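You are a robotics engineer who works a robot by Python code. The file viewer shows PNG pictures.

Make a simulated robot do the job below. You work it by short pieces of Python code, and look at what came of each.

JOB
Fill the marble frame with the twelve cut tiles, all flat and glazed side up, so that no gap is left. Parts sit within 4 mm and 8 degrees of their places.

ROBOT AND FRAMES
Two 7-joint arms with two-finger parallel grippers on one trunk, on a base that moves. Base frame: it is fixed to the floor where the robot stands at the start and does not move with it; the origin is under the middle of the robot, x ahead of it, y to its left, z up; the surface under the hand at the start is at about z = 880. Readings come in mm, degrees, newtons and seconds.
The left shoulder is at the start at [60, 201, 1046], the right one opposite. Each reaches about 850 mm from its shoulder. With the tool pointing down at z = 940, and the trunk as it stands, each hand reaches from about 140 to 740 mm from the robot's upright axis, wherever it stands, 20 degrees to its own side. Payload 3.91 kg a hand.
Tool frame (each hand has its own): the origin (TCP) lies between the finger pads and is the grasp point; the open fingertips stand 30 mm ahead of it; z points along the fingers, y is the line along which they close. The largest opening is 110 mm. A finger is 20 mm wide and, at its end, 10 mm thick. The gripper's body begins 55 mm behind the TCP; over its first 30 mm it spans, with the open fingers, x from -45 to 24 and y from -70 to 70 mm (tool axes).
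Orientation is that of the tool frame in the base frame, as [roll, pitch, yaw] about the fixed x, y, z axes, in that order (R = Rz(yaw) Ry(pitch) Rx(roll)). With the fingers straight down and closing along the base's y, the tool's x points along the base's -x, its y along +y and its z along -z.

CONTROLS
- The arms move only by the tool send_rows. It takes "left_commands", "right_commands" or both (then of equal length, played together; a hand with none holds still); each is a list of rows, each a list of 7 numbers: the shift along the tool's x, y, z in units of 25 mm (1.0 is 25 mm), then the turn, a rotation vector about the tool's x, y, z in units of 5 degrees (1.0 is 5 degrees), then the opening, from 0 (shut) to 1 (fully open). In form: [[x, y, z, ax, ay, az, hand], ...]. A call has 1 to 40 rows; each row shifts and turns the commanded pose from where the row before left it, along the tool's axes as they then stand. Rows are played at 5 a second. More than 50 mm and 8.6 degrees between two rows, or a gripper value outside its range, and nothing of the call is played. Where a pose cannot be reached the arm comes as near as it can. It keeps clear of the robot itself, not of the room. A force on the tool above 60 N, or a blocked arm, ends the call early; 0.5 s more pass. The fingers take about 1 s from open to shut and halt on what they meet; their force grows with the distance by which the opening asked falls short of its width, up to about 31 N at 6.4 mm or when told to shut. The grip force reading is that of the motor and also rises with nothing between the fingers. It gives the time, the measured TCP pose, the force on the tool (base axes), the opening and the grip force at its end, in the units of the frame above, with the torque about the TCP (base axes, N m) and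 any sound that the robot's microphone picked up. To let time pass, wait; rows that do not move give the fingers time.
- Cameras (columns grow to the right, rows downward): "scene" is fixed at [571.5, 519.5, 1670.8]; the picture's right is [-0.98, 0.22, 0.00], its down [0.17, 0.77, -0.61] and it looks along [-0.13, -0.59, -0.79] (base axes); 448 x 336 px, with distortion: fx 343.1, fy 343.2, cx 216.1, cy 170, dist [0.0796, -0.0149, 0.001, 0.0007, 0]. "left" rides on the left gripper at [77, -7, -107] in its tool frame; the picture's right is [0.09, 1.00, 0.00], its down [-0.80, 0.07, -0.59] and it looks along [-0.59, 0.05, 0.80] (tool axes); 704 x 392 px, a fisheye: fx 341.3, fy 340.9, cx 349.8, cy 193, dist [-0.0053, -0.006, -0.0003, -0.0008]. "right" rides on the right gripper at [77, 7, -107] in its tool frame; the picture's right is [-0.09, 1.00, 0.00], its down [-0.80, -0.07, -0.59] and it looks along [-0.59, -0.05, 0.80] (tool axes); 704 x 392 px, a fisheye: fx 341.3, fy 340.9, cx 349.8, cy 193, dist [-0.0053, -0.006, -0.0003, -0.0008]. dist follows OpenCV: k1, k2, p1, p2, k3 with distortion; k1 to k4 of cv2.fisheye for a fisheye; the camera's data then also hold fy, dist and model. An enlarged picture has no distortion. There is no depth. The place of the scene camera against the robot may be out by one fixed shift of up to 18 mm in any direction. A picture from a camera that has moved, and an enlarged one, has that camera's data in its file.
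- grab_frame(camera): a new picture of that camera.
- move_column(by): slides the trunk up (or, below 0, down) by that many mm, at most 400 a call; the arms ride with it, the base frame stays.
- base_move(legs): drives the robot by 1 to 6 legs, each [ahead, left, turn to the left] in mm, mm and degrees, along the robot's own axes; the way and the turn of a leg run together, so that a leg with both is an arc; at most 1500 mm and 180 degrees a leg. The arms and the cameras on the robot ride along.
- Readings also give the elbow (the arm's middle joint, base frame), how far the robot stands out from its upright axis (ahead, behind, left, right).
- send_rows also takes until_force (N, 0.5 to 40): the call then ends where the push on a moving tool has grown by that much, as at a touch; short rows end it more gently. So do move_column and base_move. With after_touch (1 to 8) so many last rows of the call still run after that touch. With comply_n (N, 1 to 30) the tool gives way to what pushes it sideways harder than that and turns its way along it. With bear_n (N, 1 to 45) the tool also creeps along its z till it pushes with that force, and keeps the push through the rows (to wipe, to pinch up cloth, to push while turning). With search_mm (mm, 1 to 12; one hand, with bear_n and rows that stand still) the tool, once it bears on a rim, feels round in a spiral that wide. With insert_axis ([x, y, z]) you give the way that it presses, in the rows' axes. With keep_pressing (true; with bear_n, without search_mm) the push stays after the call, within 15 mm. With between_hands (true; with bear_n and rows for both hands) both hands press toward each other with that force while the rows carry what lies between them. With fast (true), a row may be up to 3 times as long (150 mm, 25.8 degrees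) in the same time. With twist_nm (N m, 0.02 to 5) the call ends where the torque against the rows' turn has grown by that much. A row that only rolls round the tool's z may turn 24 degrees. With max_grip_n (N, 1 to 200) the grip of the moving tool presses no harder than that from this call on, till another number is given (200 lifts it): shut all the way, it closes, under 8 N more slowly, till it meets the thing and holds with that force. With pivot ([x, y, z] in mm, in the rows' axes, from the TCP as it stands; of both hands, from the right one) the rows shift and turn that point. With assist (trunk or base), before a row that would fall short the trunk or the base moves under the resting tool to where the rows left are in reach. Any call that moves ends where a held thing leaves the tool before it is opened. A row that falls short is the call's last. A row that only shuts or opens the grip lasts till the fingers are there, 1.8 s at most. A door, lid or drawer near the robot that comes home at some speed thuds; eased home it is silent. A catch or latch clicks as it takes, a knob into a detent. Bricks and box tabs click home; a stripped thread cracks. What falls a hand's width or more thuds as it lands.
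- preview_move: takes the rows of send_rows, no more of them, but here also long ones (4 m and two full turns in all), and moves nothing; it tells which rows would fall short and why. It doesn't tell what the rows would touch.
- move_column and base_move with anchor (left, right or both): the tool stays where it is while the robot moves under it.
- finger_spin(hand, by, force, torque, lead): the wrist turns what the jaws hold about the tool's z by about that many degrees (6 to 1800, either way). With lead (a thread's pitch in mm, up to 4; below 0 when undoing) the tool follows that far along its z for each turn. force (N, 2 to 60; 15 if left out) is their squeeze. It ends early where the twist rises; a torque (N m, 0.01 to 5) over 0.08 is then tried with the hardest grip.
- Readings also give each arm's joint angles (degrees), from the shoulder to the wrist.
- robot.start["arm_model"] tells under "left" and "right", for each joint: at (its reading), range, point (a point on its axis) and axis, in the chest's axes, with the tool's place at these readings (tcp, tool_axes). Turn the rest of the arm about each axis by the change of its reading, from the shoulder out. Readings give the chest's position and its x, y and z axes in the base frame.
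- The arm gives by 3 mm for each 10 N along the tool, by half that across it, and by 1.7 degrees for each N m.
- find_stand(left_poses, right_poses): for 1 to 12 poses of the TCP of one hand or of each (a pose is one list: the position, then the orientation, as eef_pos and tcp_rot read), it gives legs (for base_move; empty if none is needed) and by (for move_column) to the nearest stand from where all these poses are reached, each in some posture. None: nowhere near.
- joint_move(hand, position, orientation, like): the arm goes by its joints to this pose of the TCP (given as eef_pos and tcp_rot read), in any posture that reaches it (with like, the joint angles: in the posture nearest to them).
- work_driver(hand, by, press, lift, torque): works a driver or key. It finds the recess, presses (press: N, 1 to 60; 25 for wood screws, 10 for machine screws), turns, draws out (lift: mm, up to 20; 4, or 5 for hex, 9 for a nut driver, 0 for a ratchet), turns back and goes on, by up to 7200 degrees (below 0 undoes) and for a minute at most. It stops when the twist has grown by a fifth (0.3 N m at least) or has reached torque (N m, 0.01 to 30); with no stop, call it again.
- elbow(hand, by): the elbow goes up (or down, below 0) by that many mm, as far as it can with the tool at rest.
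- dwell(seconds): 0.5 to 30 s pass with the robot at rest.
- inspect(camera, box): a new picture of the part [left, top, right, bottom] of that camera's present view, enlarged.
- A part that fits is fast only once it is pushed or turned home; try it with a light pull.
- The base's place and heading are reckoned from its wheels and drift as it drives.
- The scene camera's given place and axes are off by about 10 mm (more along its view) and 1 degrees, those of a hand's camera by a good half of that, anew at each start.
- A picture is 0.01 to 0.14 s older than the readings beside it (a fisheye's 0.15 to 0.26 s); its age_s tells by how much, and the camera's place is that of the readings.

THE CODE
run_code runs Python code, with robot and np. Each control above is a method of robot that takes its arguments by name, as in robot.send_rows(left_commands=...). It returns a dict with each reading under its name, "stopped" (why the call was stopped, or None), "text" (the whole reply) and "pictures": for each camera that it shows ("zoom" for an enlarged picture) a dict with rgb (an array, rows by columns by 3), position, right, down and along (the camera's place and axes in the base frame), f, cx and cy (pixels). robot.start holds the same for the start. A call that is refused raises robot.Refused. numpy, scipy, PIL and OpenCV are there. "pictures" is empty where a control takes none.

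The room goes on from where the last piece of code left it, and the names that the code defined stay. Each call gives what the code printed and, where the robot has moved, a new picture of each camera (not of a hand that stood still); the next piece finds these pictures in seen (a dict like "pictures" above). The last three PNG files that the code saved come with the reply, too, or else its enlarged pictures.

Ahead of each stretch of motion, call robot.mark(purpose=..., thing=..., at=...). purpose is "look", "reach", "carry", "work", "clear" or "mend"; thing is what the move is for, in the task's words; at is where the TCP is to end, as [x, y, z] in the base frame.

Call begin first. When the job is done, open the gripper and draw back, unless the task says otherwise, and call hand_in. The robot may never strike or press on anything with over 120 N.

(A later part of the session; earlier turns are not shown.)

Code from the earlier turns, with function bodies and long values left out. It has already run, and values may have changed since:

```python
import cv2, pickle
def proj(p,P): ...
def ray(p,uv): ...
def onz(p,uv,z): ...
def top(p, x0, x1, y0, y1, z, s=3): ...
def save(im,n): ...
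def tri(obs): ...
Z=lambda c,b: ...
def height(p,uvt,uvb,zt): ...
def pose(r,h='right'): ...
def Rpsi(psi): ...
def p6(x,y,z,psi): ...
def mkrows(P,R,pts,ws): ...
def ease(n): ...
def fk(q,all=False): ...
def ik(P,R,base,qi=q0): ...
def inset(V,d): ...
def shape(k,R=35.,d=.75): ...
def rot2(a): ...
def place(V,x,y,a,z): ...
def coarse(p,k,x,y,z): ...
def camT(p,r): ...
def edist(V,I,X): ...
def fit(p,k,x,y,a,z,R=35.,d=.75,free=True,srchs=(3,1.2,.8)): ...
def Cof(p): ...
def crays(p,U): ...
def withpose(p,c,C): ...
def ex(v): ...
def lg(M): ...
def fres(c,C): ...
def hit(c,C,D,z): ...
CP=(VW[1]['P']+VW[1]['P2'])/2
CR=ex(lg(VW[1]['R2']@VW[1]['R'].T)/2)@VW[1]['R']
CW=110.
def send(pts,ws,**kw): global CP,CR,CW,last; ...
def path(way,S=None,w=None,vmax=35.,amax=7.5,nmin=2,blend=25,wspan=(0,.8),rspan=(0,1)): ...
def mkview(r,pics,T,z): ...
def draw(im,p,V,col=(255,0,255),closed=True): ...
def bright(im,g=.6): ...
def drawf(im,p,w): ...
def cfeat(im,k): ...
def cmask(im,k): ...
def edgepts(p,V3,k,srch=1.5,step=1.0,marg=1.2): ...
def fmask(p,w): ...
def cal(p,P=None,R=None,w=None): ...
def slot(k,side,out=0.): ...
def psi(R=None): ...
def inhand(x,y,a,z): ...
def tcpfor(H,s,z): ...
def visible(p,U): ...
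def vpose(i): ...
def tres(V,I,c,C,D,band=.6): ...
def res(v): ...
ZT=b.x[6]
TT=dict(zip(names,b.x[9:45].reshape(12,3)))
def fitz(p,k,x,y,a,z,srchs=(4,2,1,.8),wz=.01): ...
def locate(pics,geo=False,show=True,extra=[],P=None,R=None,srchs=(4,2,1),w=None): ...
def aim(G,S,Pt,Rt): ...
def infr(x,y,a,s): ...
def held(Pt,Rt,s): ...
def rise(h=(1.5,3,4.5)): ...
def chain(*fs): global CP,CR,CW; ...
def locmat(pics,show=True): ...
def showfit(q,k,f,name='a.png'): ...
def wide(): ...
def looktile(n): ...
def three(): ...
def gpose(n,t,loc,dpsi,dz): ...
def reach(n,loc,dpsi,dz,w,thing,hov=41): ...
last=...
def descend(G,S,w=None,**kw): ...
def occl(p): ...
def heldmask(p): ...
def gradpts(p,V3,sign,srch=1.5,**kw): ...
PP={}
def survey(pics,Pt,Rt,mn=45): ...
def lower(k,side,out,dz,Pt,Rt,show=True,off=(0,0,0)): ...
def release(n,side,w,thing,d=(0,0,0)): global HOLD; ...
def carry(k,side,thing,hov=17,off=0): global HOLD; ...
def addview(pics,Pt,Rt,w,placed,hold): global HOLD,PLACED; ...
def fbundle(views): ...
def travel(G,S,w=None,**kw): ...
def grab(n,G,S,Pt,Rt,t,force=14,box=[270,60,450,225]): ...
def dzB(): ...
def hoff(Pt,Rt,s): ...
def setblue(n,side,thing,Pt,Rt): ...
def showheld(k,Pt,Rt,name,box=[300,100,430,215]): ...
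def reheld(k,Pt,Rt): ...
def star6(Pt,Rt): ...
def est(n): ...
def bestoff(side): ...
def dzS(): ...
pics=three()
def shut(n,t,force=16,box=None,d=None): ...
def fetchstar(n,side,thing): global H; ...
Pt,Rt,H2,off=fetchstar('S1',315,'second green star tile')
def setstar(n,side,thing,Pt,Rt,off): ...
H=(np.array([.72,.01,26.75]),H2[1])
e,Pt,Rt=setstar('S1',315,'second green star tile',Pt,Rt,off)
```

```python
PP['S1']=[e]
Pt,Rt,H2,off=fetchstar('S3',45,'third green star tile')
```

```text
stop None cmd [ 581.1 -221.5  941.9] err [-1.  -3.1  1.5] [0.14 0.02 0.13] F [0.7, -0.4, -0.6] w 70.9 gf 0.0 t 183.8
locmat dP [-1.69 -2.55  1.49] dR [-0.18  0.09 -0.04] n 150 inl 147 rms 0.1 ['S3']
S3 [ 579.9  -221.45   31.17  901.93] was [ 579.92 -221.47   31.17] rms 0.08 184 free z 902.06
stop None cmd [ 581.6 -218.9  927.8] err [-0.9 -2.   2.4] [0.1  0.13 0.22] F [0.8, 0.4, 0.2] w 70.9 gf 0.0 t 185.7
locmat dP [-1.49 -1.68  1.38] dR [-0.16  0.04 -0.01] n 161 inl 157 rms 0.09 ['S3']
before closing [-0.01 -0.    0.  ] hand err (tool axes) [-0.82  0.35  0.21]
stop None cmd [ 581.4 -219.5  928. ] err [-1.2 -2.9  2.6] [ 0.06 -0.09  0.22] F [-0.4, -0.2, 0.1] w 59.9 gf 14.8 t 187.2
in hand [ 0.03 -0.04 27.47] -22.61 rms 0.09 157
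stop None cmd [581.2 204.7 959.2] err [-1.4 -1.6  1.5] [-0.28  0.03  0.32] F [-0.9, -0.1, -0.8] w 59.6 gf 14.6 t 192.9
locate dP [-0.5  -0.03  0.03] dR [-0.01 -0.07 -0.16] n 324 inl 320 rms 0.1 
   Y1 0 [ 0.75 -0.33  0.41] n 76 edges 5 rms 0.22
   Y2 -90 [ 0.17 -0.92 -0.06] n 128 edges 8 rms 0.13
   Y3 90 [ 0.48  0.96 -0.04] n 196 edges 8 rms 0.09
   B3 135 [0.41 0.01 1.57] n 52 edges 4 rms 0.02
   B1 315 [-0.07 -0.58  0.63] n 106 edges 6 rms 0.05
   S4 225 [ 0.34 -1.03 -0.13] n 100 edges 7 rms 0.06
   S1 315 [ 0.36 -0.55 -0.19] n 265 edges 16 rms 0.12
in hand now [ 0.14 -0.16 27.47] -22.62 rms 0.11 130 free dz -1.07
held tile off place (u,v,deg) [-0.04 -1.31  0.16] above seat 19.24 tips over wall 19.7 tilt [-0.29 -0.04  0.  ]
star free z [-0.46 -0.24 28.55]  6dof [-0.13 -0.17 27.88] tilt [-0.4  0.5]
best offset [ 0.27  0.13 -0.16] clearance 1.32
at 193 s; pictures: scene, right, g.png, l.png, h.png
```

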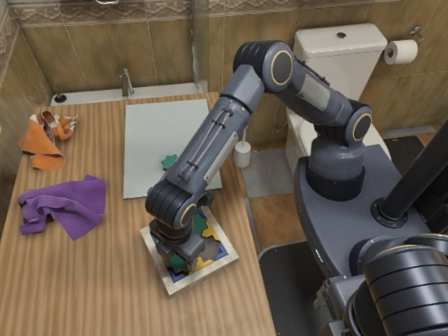

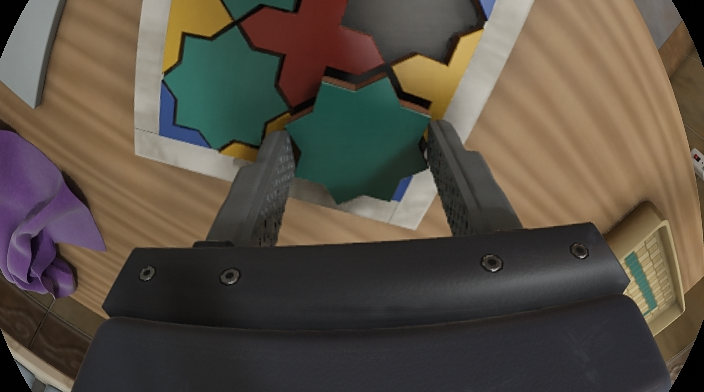

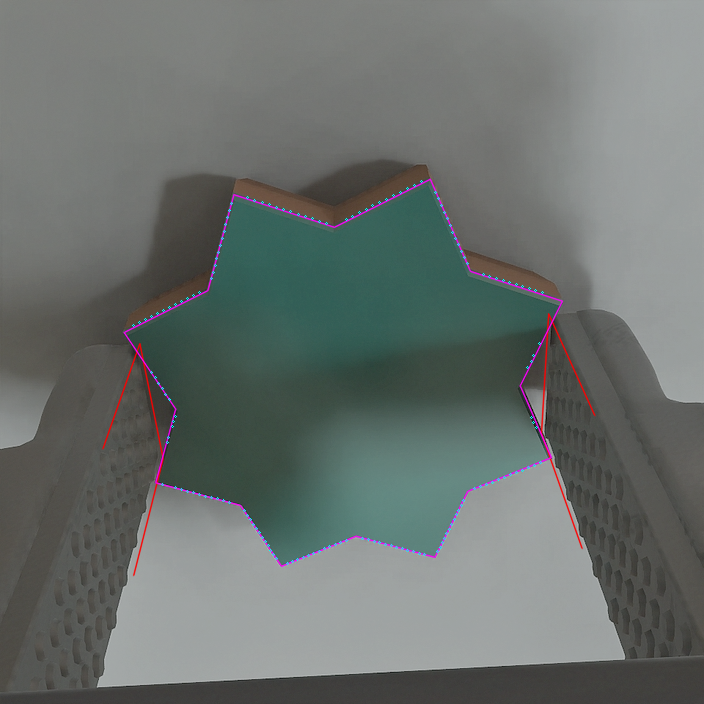

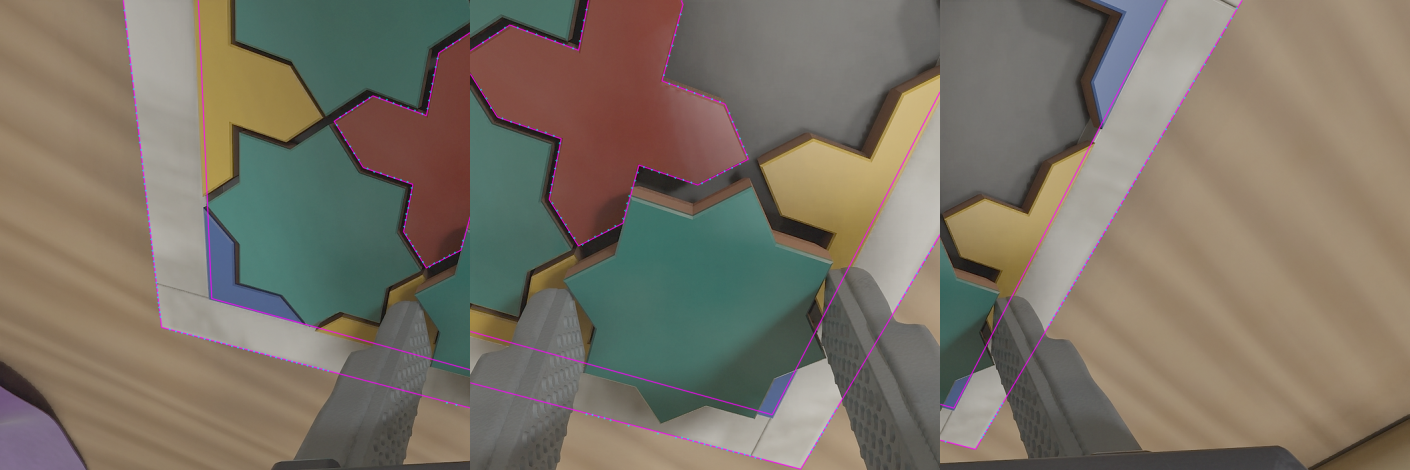

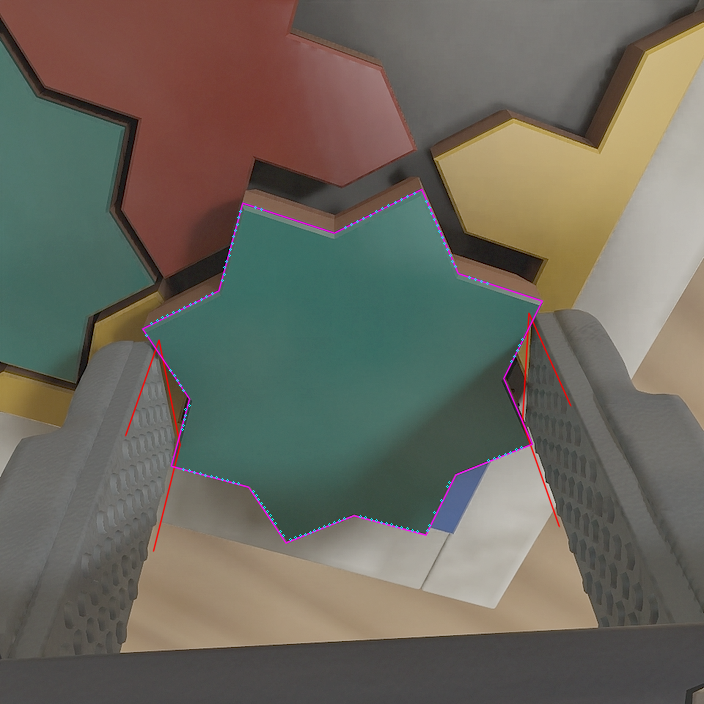

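```python
H=(np.array([-.1,-.15,27.8]),H2[1])
def dzS(): return 32.8-H[0][2]
e,Pt,Rt=setstar('S3',45,'third green star tile',Pt,Rt,off)
```

```text
stop None cmd [581. 206. 945.] err [-1.9 -1.9 -0.3] [-0.13  0.08  0.13] F [-0.3, 0.0, -0.5] w 59.6 gf 14.5 t 194.8
locate dP [-0.79 -1.17  0.27] dR [-0.01 -0.24 -0.16] n 282 inl 281 rms 0.11 
   Y1 0 [ 0.61 -0.34  0.68] n 85 edges 6 rms 0.17
   Y2 -90 [ 0.13 -0.9  -0.07] n 128 edges 8 rms 0.08
   Y3 90 [0.41 0.95 0.06] n 180 edges 8 rms 0.06
   B3 135 [0.36 0.05 1.44] n 49 edges 3 rms 0.02
   B1 315 [-0.11 -0.56  0.65] n 106 edges 6 rms 0.05
   S4 225 [ 0.31 -1.   -0.19] n 97 edges 7 rms 0.06
   S1 315 [ 0.34 -0.52 -0.19] n 246 edges 16 rms 0.15
held tile off place (u,v,deg) [-0.26 -0.83 -0.35] above seat 5.01 tips over wall 5.81 tilt [ 0.15 -0.12  0.  ]
stop None cmd [581.2 207.  945. ] err [-1.9 -1.8 -0.2] [-0.2   0.16  0.13] F [0.8, 0.6, -0.8] w 67.8 gf 0.0 t 195.9
locate dP [-1.24 -1.21  0.19] dR [ 0.07 -0.26 -0.16] n 303 inl 298 rms 0.1 
released S3 [-0.45  0.35 -0.19] rms 0.1 156 free dz -1.15
at 196 s; pictures: scene, right, r.png
```

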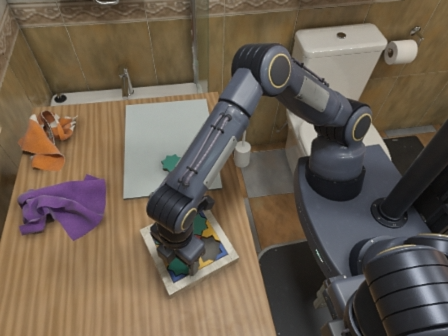

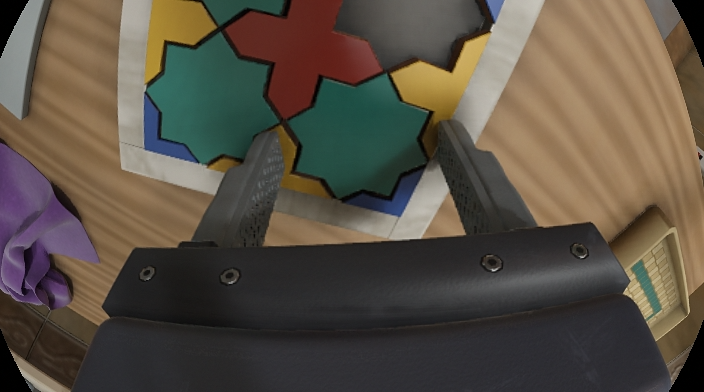

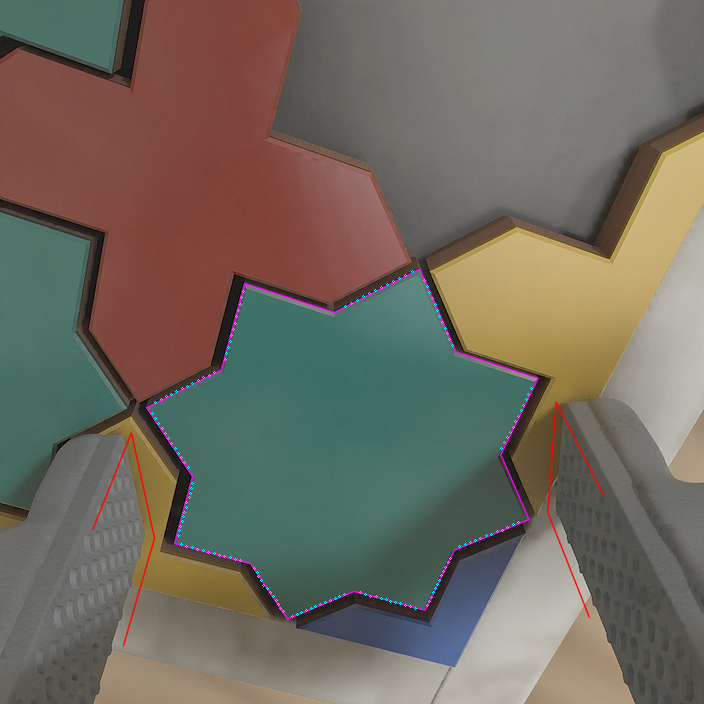

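```python
PP['S3']=[e]
Pt,Rt,H2,off=fetchstar('S2',135,'fourth green star tile')
```

```text
stop None cmd [558.7 -96.5 941.9] err [-1.2 -2.6  1.6] [-0.21 -0.07  0.18] F [-0.1, 0.7, 0.6] w 73.6 gf 0.0 t 200.6
locmat dP [-1.95 -2.61  2.4 ] dR [-0.11  0.04 -0.12] n 147 inl 131 rms 0.13 ['S2']
S2 [557.44 -96.45  23.37 901.93] was [557.46 -96.47  23.32] rms 0.12 171 free z 902.14
stop None cmd [559.4 -93.8 927.4] err [-0.4 -2.6  0.5] [ 0.11 -0.17  0.09] F [0.5, -0.9, 0.1] w 73.6 gf 0.1 t 202.5
locmat dP [-1.35 -2.17  2.22] dR [-0.15 -0.01  0.07] n 158 inl 140 rms 0.12 ['S2']
before closing [-0.01  0.02 -0.01] hand err (tool axes) [-0.73 -0.13 -0.16]
stop None cmd [559.4 -93.8 927.4] err [-1.3 -3.   1.4] [ 0.11 -0.03  0.09] F [0.0, 0.0, 0.0] w 61.0 gf 14.9 t 203.7
in hand [ 1.68 -0.2  27.05] -22.28 rms 0.09 148
stop None cmd [515.2 186.4 958.7] err [-1.3 -0.6  1. ] [ 0.28 -0.03  0.15] F [0.6, 1.1, -0.8] w 61.0 gf 14.5 t 207.8
locate dP [-1.14 -0.04  0.63] dR [-0.24 -0.15 -0.2 ] n 302 inl 291 rms 0.08 
   Y4 180 [-0.34 -0.62 -0.  ] n 235 edges 9 rms 0.12
   Y2 -90 [ 0.07 -0.89 -0.08] n 154 edges 9 rms 0.09
   Y3 90 [0.33 0.9  0.24] n 89 edges 4 rms 0.06
   B3 135 [0.13 0.02 1.64] n 141 edges 6 rms 0.07
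   B2 225 [-0.5  -0.78 -0.3 ] n 106 edges 6 rms 0.05
   B1 315 [-0.04 -0.62  0.42] n 95 edges 6 rms 0.07
   S4 225 [ 0.37 -1.12 -0.09] n 264 edges 16 rms 0.14
   S1 315 [ 0.4  -0.46 -0.34] n 96 edges 9 rms 0.06
   S3 45 [-0.26  0.33 -0.31] n 55 edges 6 rms 0.15
in hand now [ 1.64 -0.28 27.05] -22.16 rms 0.15 127 free dz -0.34
held tile off place (u,v,deg) [-0.56 -1.01 -0.04] above seat 19.82 tips over wall 19.87 tilt [ 0.04 -0.18 -0.  ]
star free z [ 1.59 -0.27 27.17]  6dof [ 1.61 -0.22 27.33] tilt [-0.5 -0.9]
best offset [ 0.34  0.01 -0.1 ] clearance 0.9
at 208 s; pictures: scene, right, g.png, l.png, h.png
```

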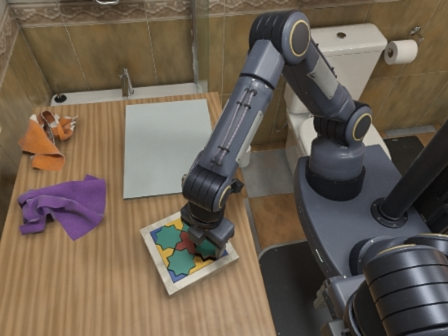

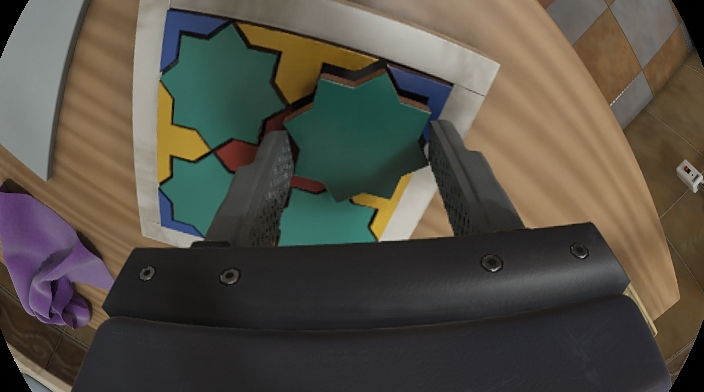

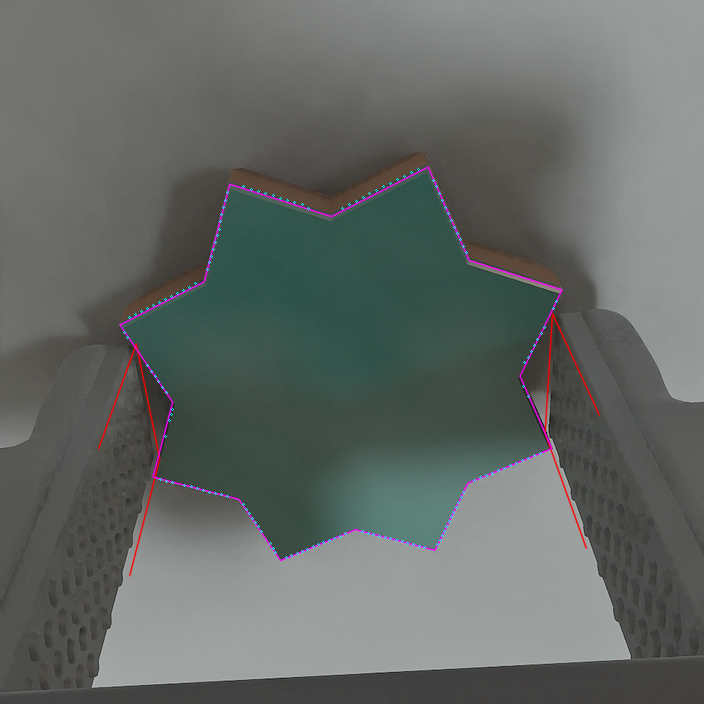

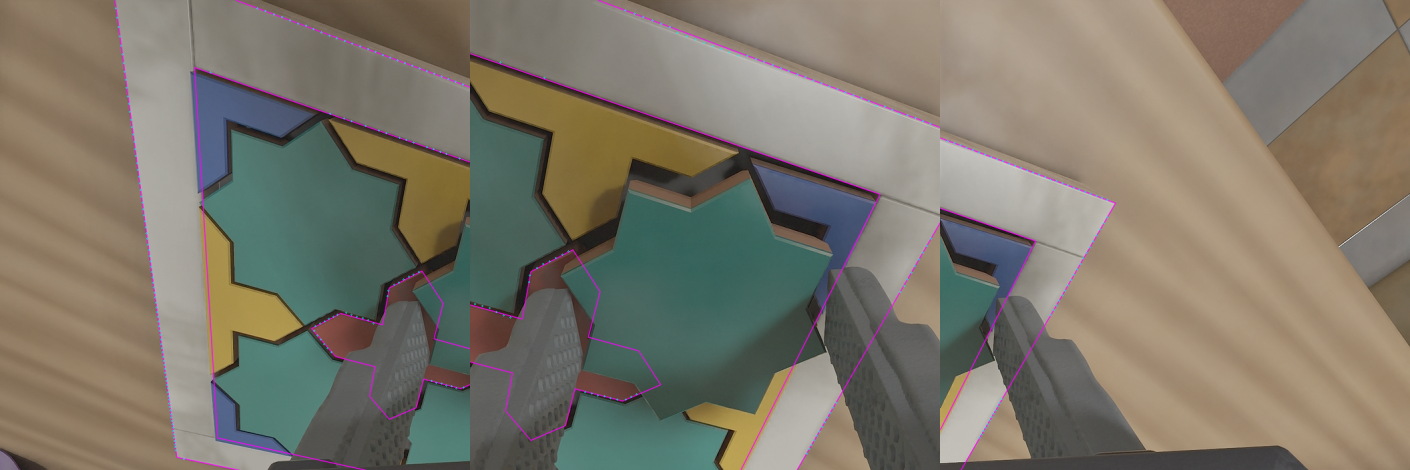

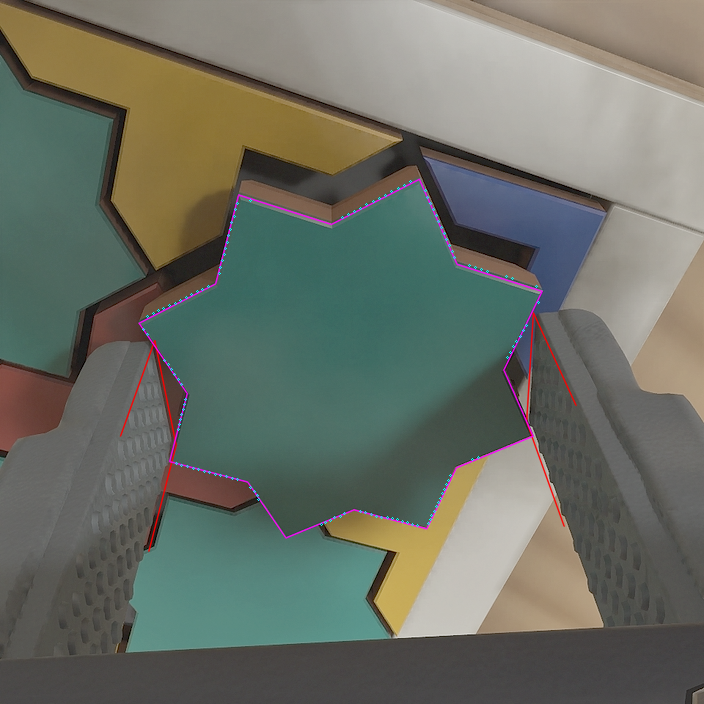

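```python
H=(np.array([1.5,-.24,27.35]),-22.22)
e,Pt,Rt=setstar('S2',135,'fourth green star tile',Pt,Rt,off+[0,.2,0])
```

```text
stop None cmd [515.6 187.7 944.7] err [-0.6 -2.   0.1] [-0.43  0.09  0.07] F [0.5, 0.1, -1.3] w 61.0 gf 14.0 t 209.7
locate dP [-0.96 -0.88 -0.42] dR [-0.04 -0.29 -0.09] n 258 inl 244 rms 0.08 
   Y4 180 [-0.29 -0.59 -0.07] n 197 edges 6 rms 0.14
   Y2 -90 [ 0.04 -0.87 -0.08] n 149 edges 9 rms 0.09
   Y3 90 [ 0.4   0.92 -0.17] n 118 edges 4 rms 0.11
   B3 135 [0.24 0.11 1.23] n 98 edges 4 rms 0.08
   B2 225 [-0.5  -0.77 -0.3 ] n 106 edges 6 rms 0.05
   B1 315 [-0.15 -0.63  0.43] n 54 edges 4 rms 0.09
   S4 225 [ 0.4  -1.12 -0.1 ] n 250 edges 16 rms 0.14
   S1 315 [ 0.42 -0.44 -0.3 ] n 86 edges 9 rms 0.06
   S3 45 [-0.12  0.57  0.23] n 62 edges 5 rms 0.32
held tile off place (u,v,deg) [ 0.22 -0.88 -0.08] above seat 4.43 tips over wall 4.76 tilt [-0.51 -0.02  0.  ]
stop None cmd [515.5 188.7 944.7] err [-0.4 -0.7  0.3] [-0.21  0.13  0.27] F [0.4, 0.2, 0.0] w 67.8 gf 0.0 t 211.4
locate dP [-0.99 -0.59 -0.07] dR [-0.16 -0.22 -0.19] n 326 inl 301 rms 0.1 
released S2 [-0.16  0.74 -0.03] rms 0.12 145 free dz -1.32
at 211 s; pictures: scene, right, r.png
```

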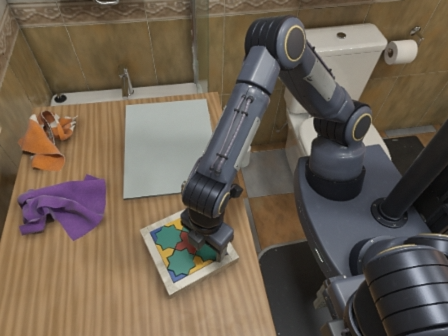

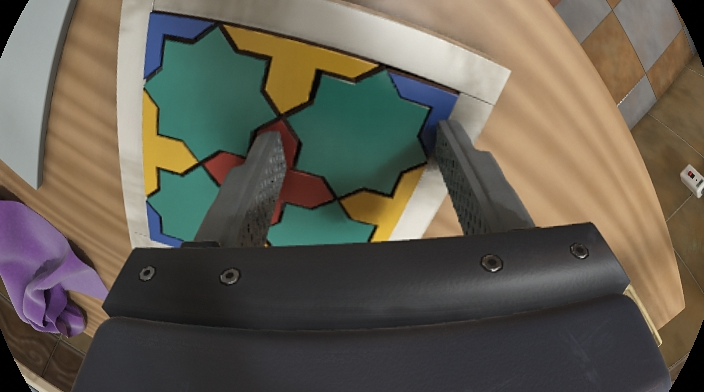

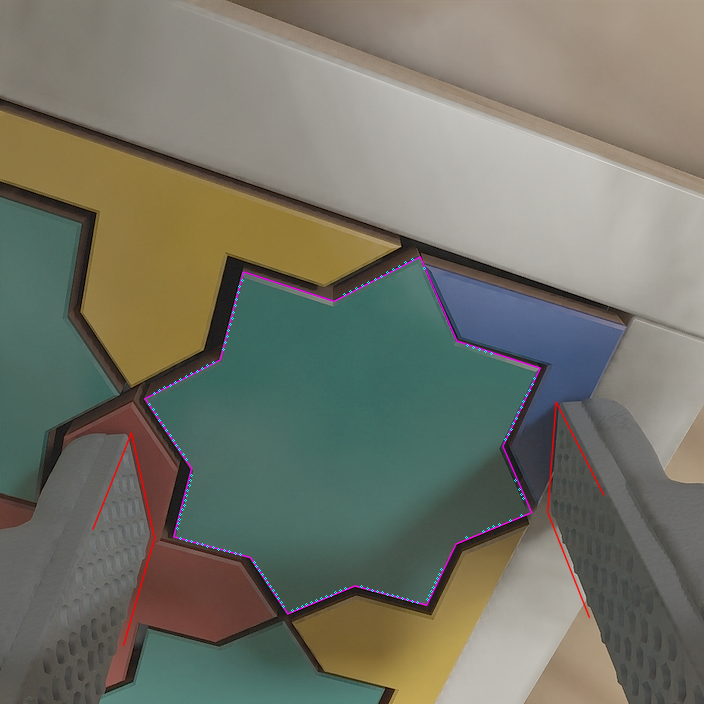

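```python
G=np.array([465,135,1130.])
robot.mark(purpose='clear',thing='marble frame',at=list(G))
send(*chain(rise,lambda:path([CP+[0,0,50],G],Rpsi(16),110,blend=40),lambda:([(CP,CR)],[110])))
pics=[Z('right',[245,35,475,235])];Pt,Rt,v=locate(pics,show=False,srchs=(5,2,1));survey(pics,Pt,Rt,mn=30)
save(bright(pics[0]['rgb'],.75),'a.png');save(cv2.resize(Z('scene',[135,195,245,300])['rgb'],None,fx=2,fy=2,interpolation=cv2.INTER_CUBIC),'b.png');save(bright(Z('left',[60,85,195,220])['rgb']),'c.png')
```

```text
stop None cmd [ 465.  135. 1130.] err [-2.6 -3.7  0.5] [-0.21 -0.37 -0.  ] F [0.0, 0.2, 0.3] w 110.3 gf 0.0 t 214.1
locate dP [ 0.22  0.37 -3.63] dR [ 0.   -0.1   0.43] n 512 inl 470 rms 0.1 
   Y1 0 [ 0.62 -0.35  0.59] n 136 edges 9 rms 0.11
   Y4 180 [-0.28 -0.71  0.02] n 141 edges 9 rms 0.1
   Y2 -90 [ 0.16 -0.99 -0.05] n 154 edges 9 rms 0.06
   Y3 90 [0.54 0.96 0.03] n 154 edges 9 rms 0.06
   B3 135 [ 0.35 -0.07  1.43] n 106 edges 6 rms 0.06
   B2 225 [-0.46 -0.9  -0.26] n 106 edges 6 rms 0.07
   B1 315 [-0.11 -0.72  0.57] n 106 edges 6 rms 0.08
   B4 45 [0.54 0.79 0.33] n 105 edges 6 rms 0.07
   S4 225 [ 0.54 -1.21 -0.23] n 192 edges 16 rms 0.07
   S1 315 [ 0.31 -0.5  -0.24] n 183 edges 16 rms 0.13
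   S3 45 [-0.49  0.29 -0.21] n 192 edges 16 rms 0.13
   S2 135 [ 0.12  0.6  -0.01] n 183 edges 16 rms 0.12
at 214 s; pictures: scene, right, a.png, b.png, c.png
```

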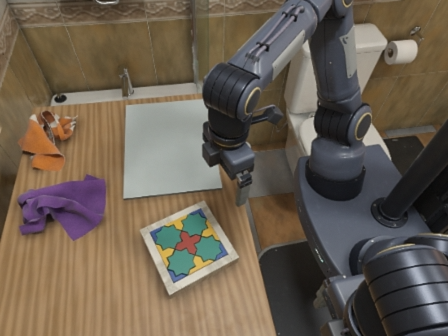

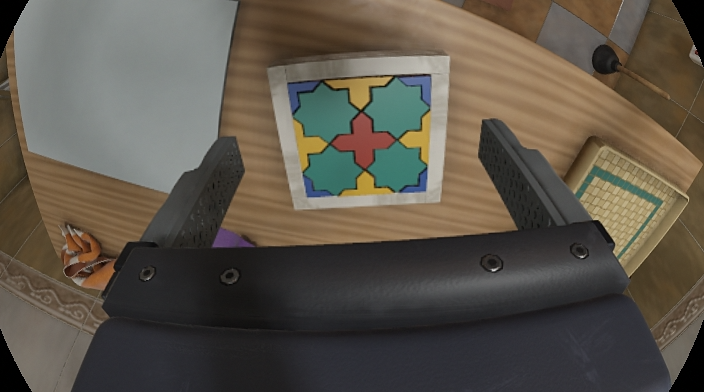

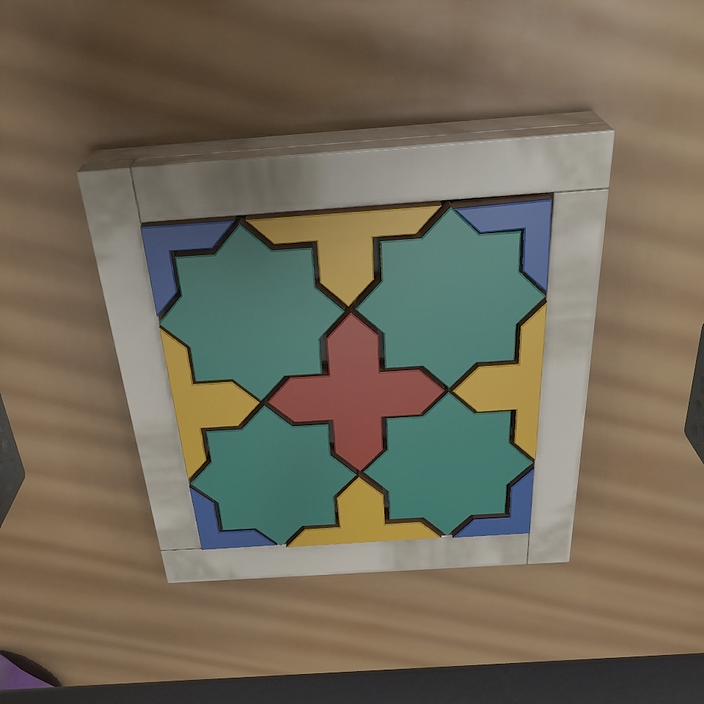

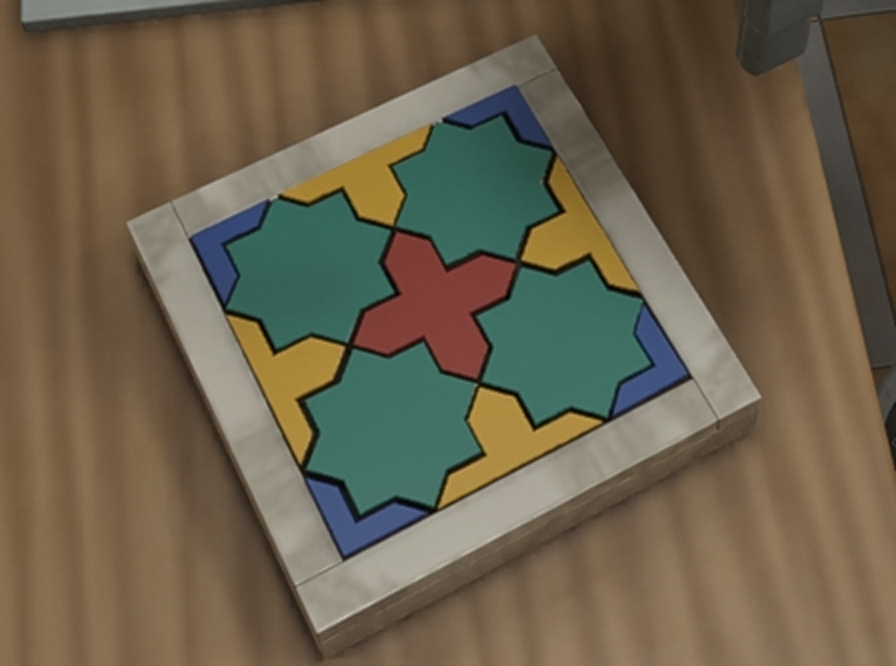

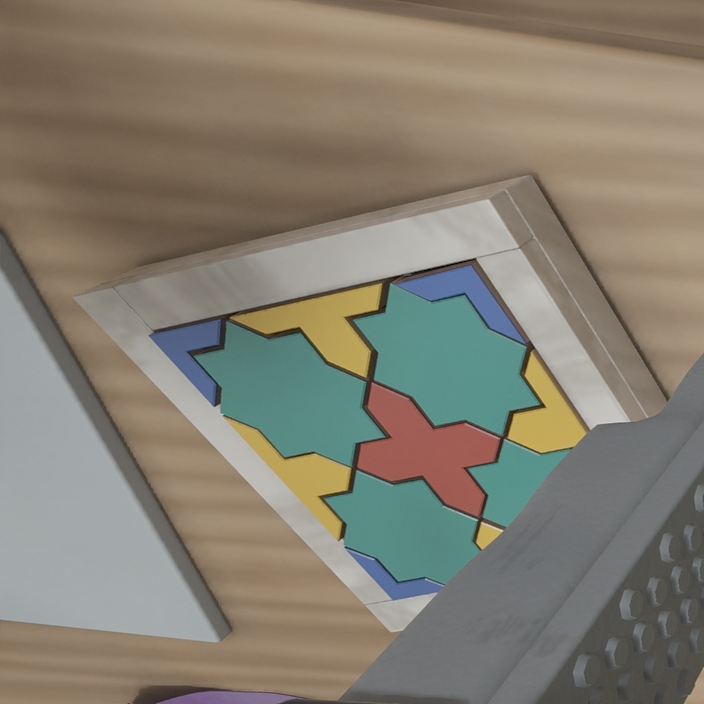

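Request:
hand_in()

```text
Handed in.
```

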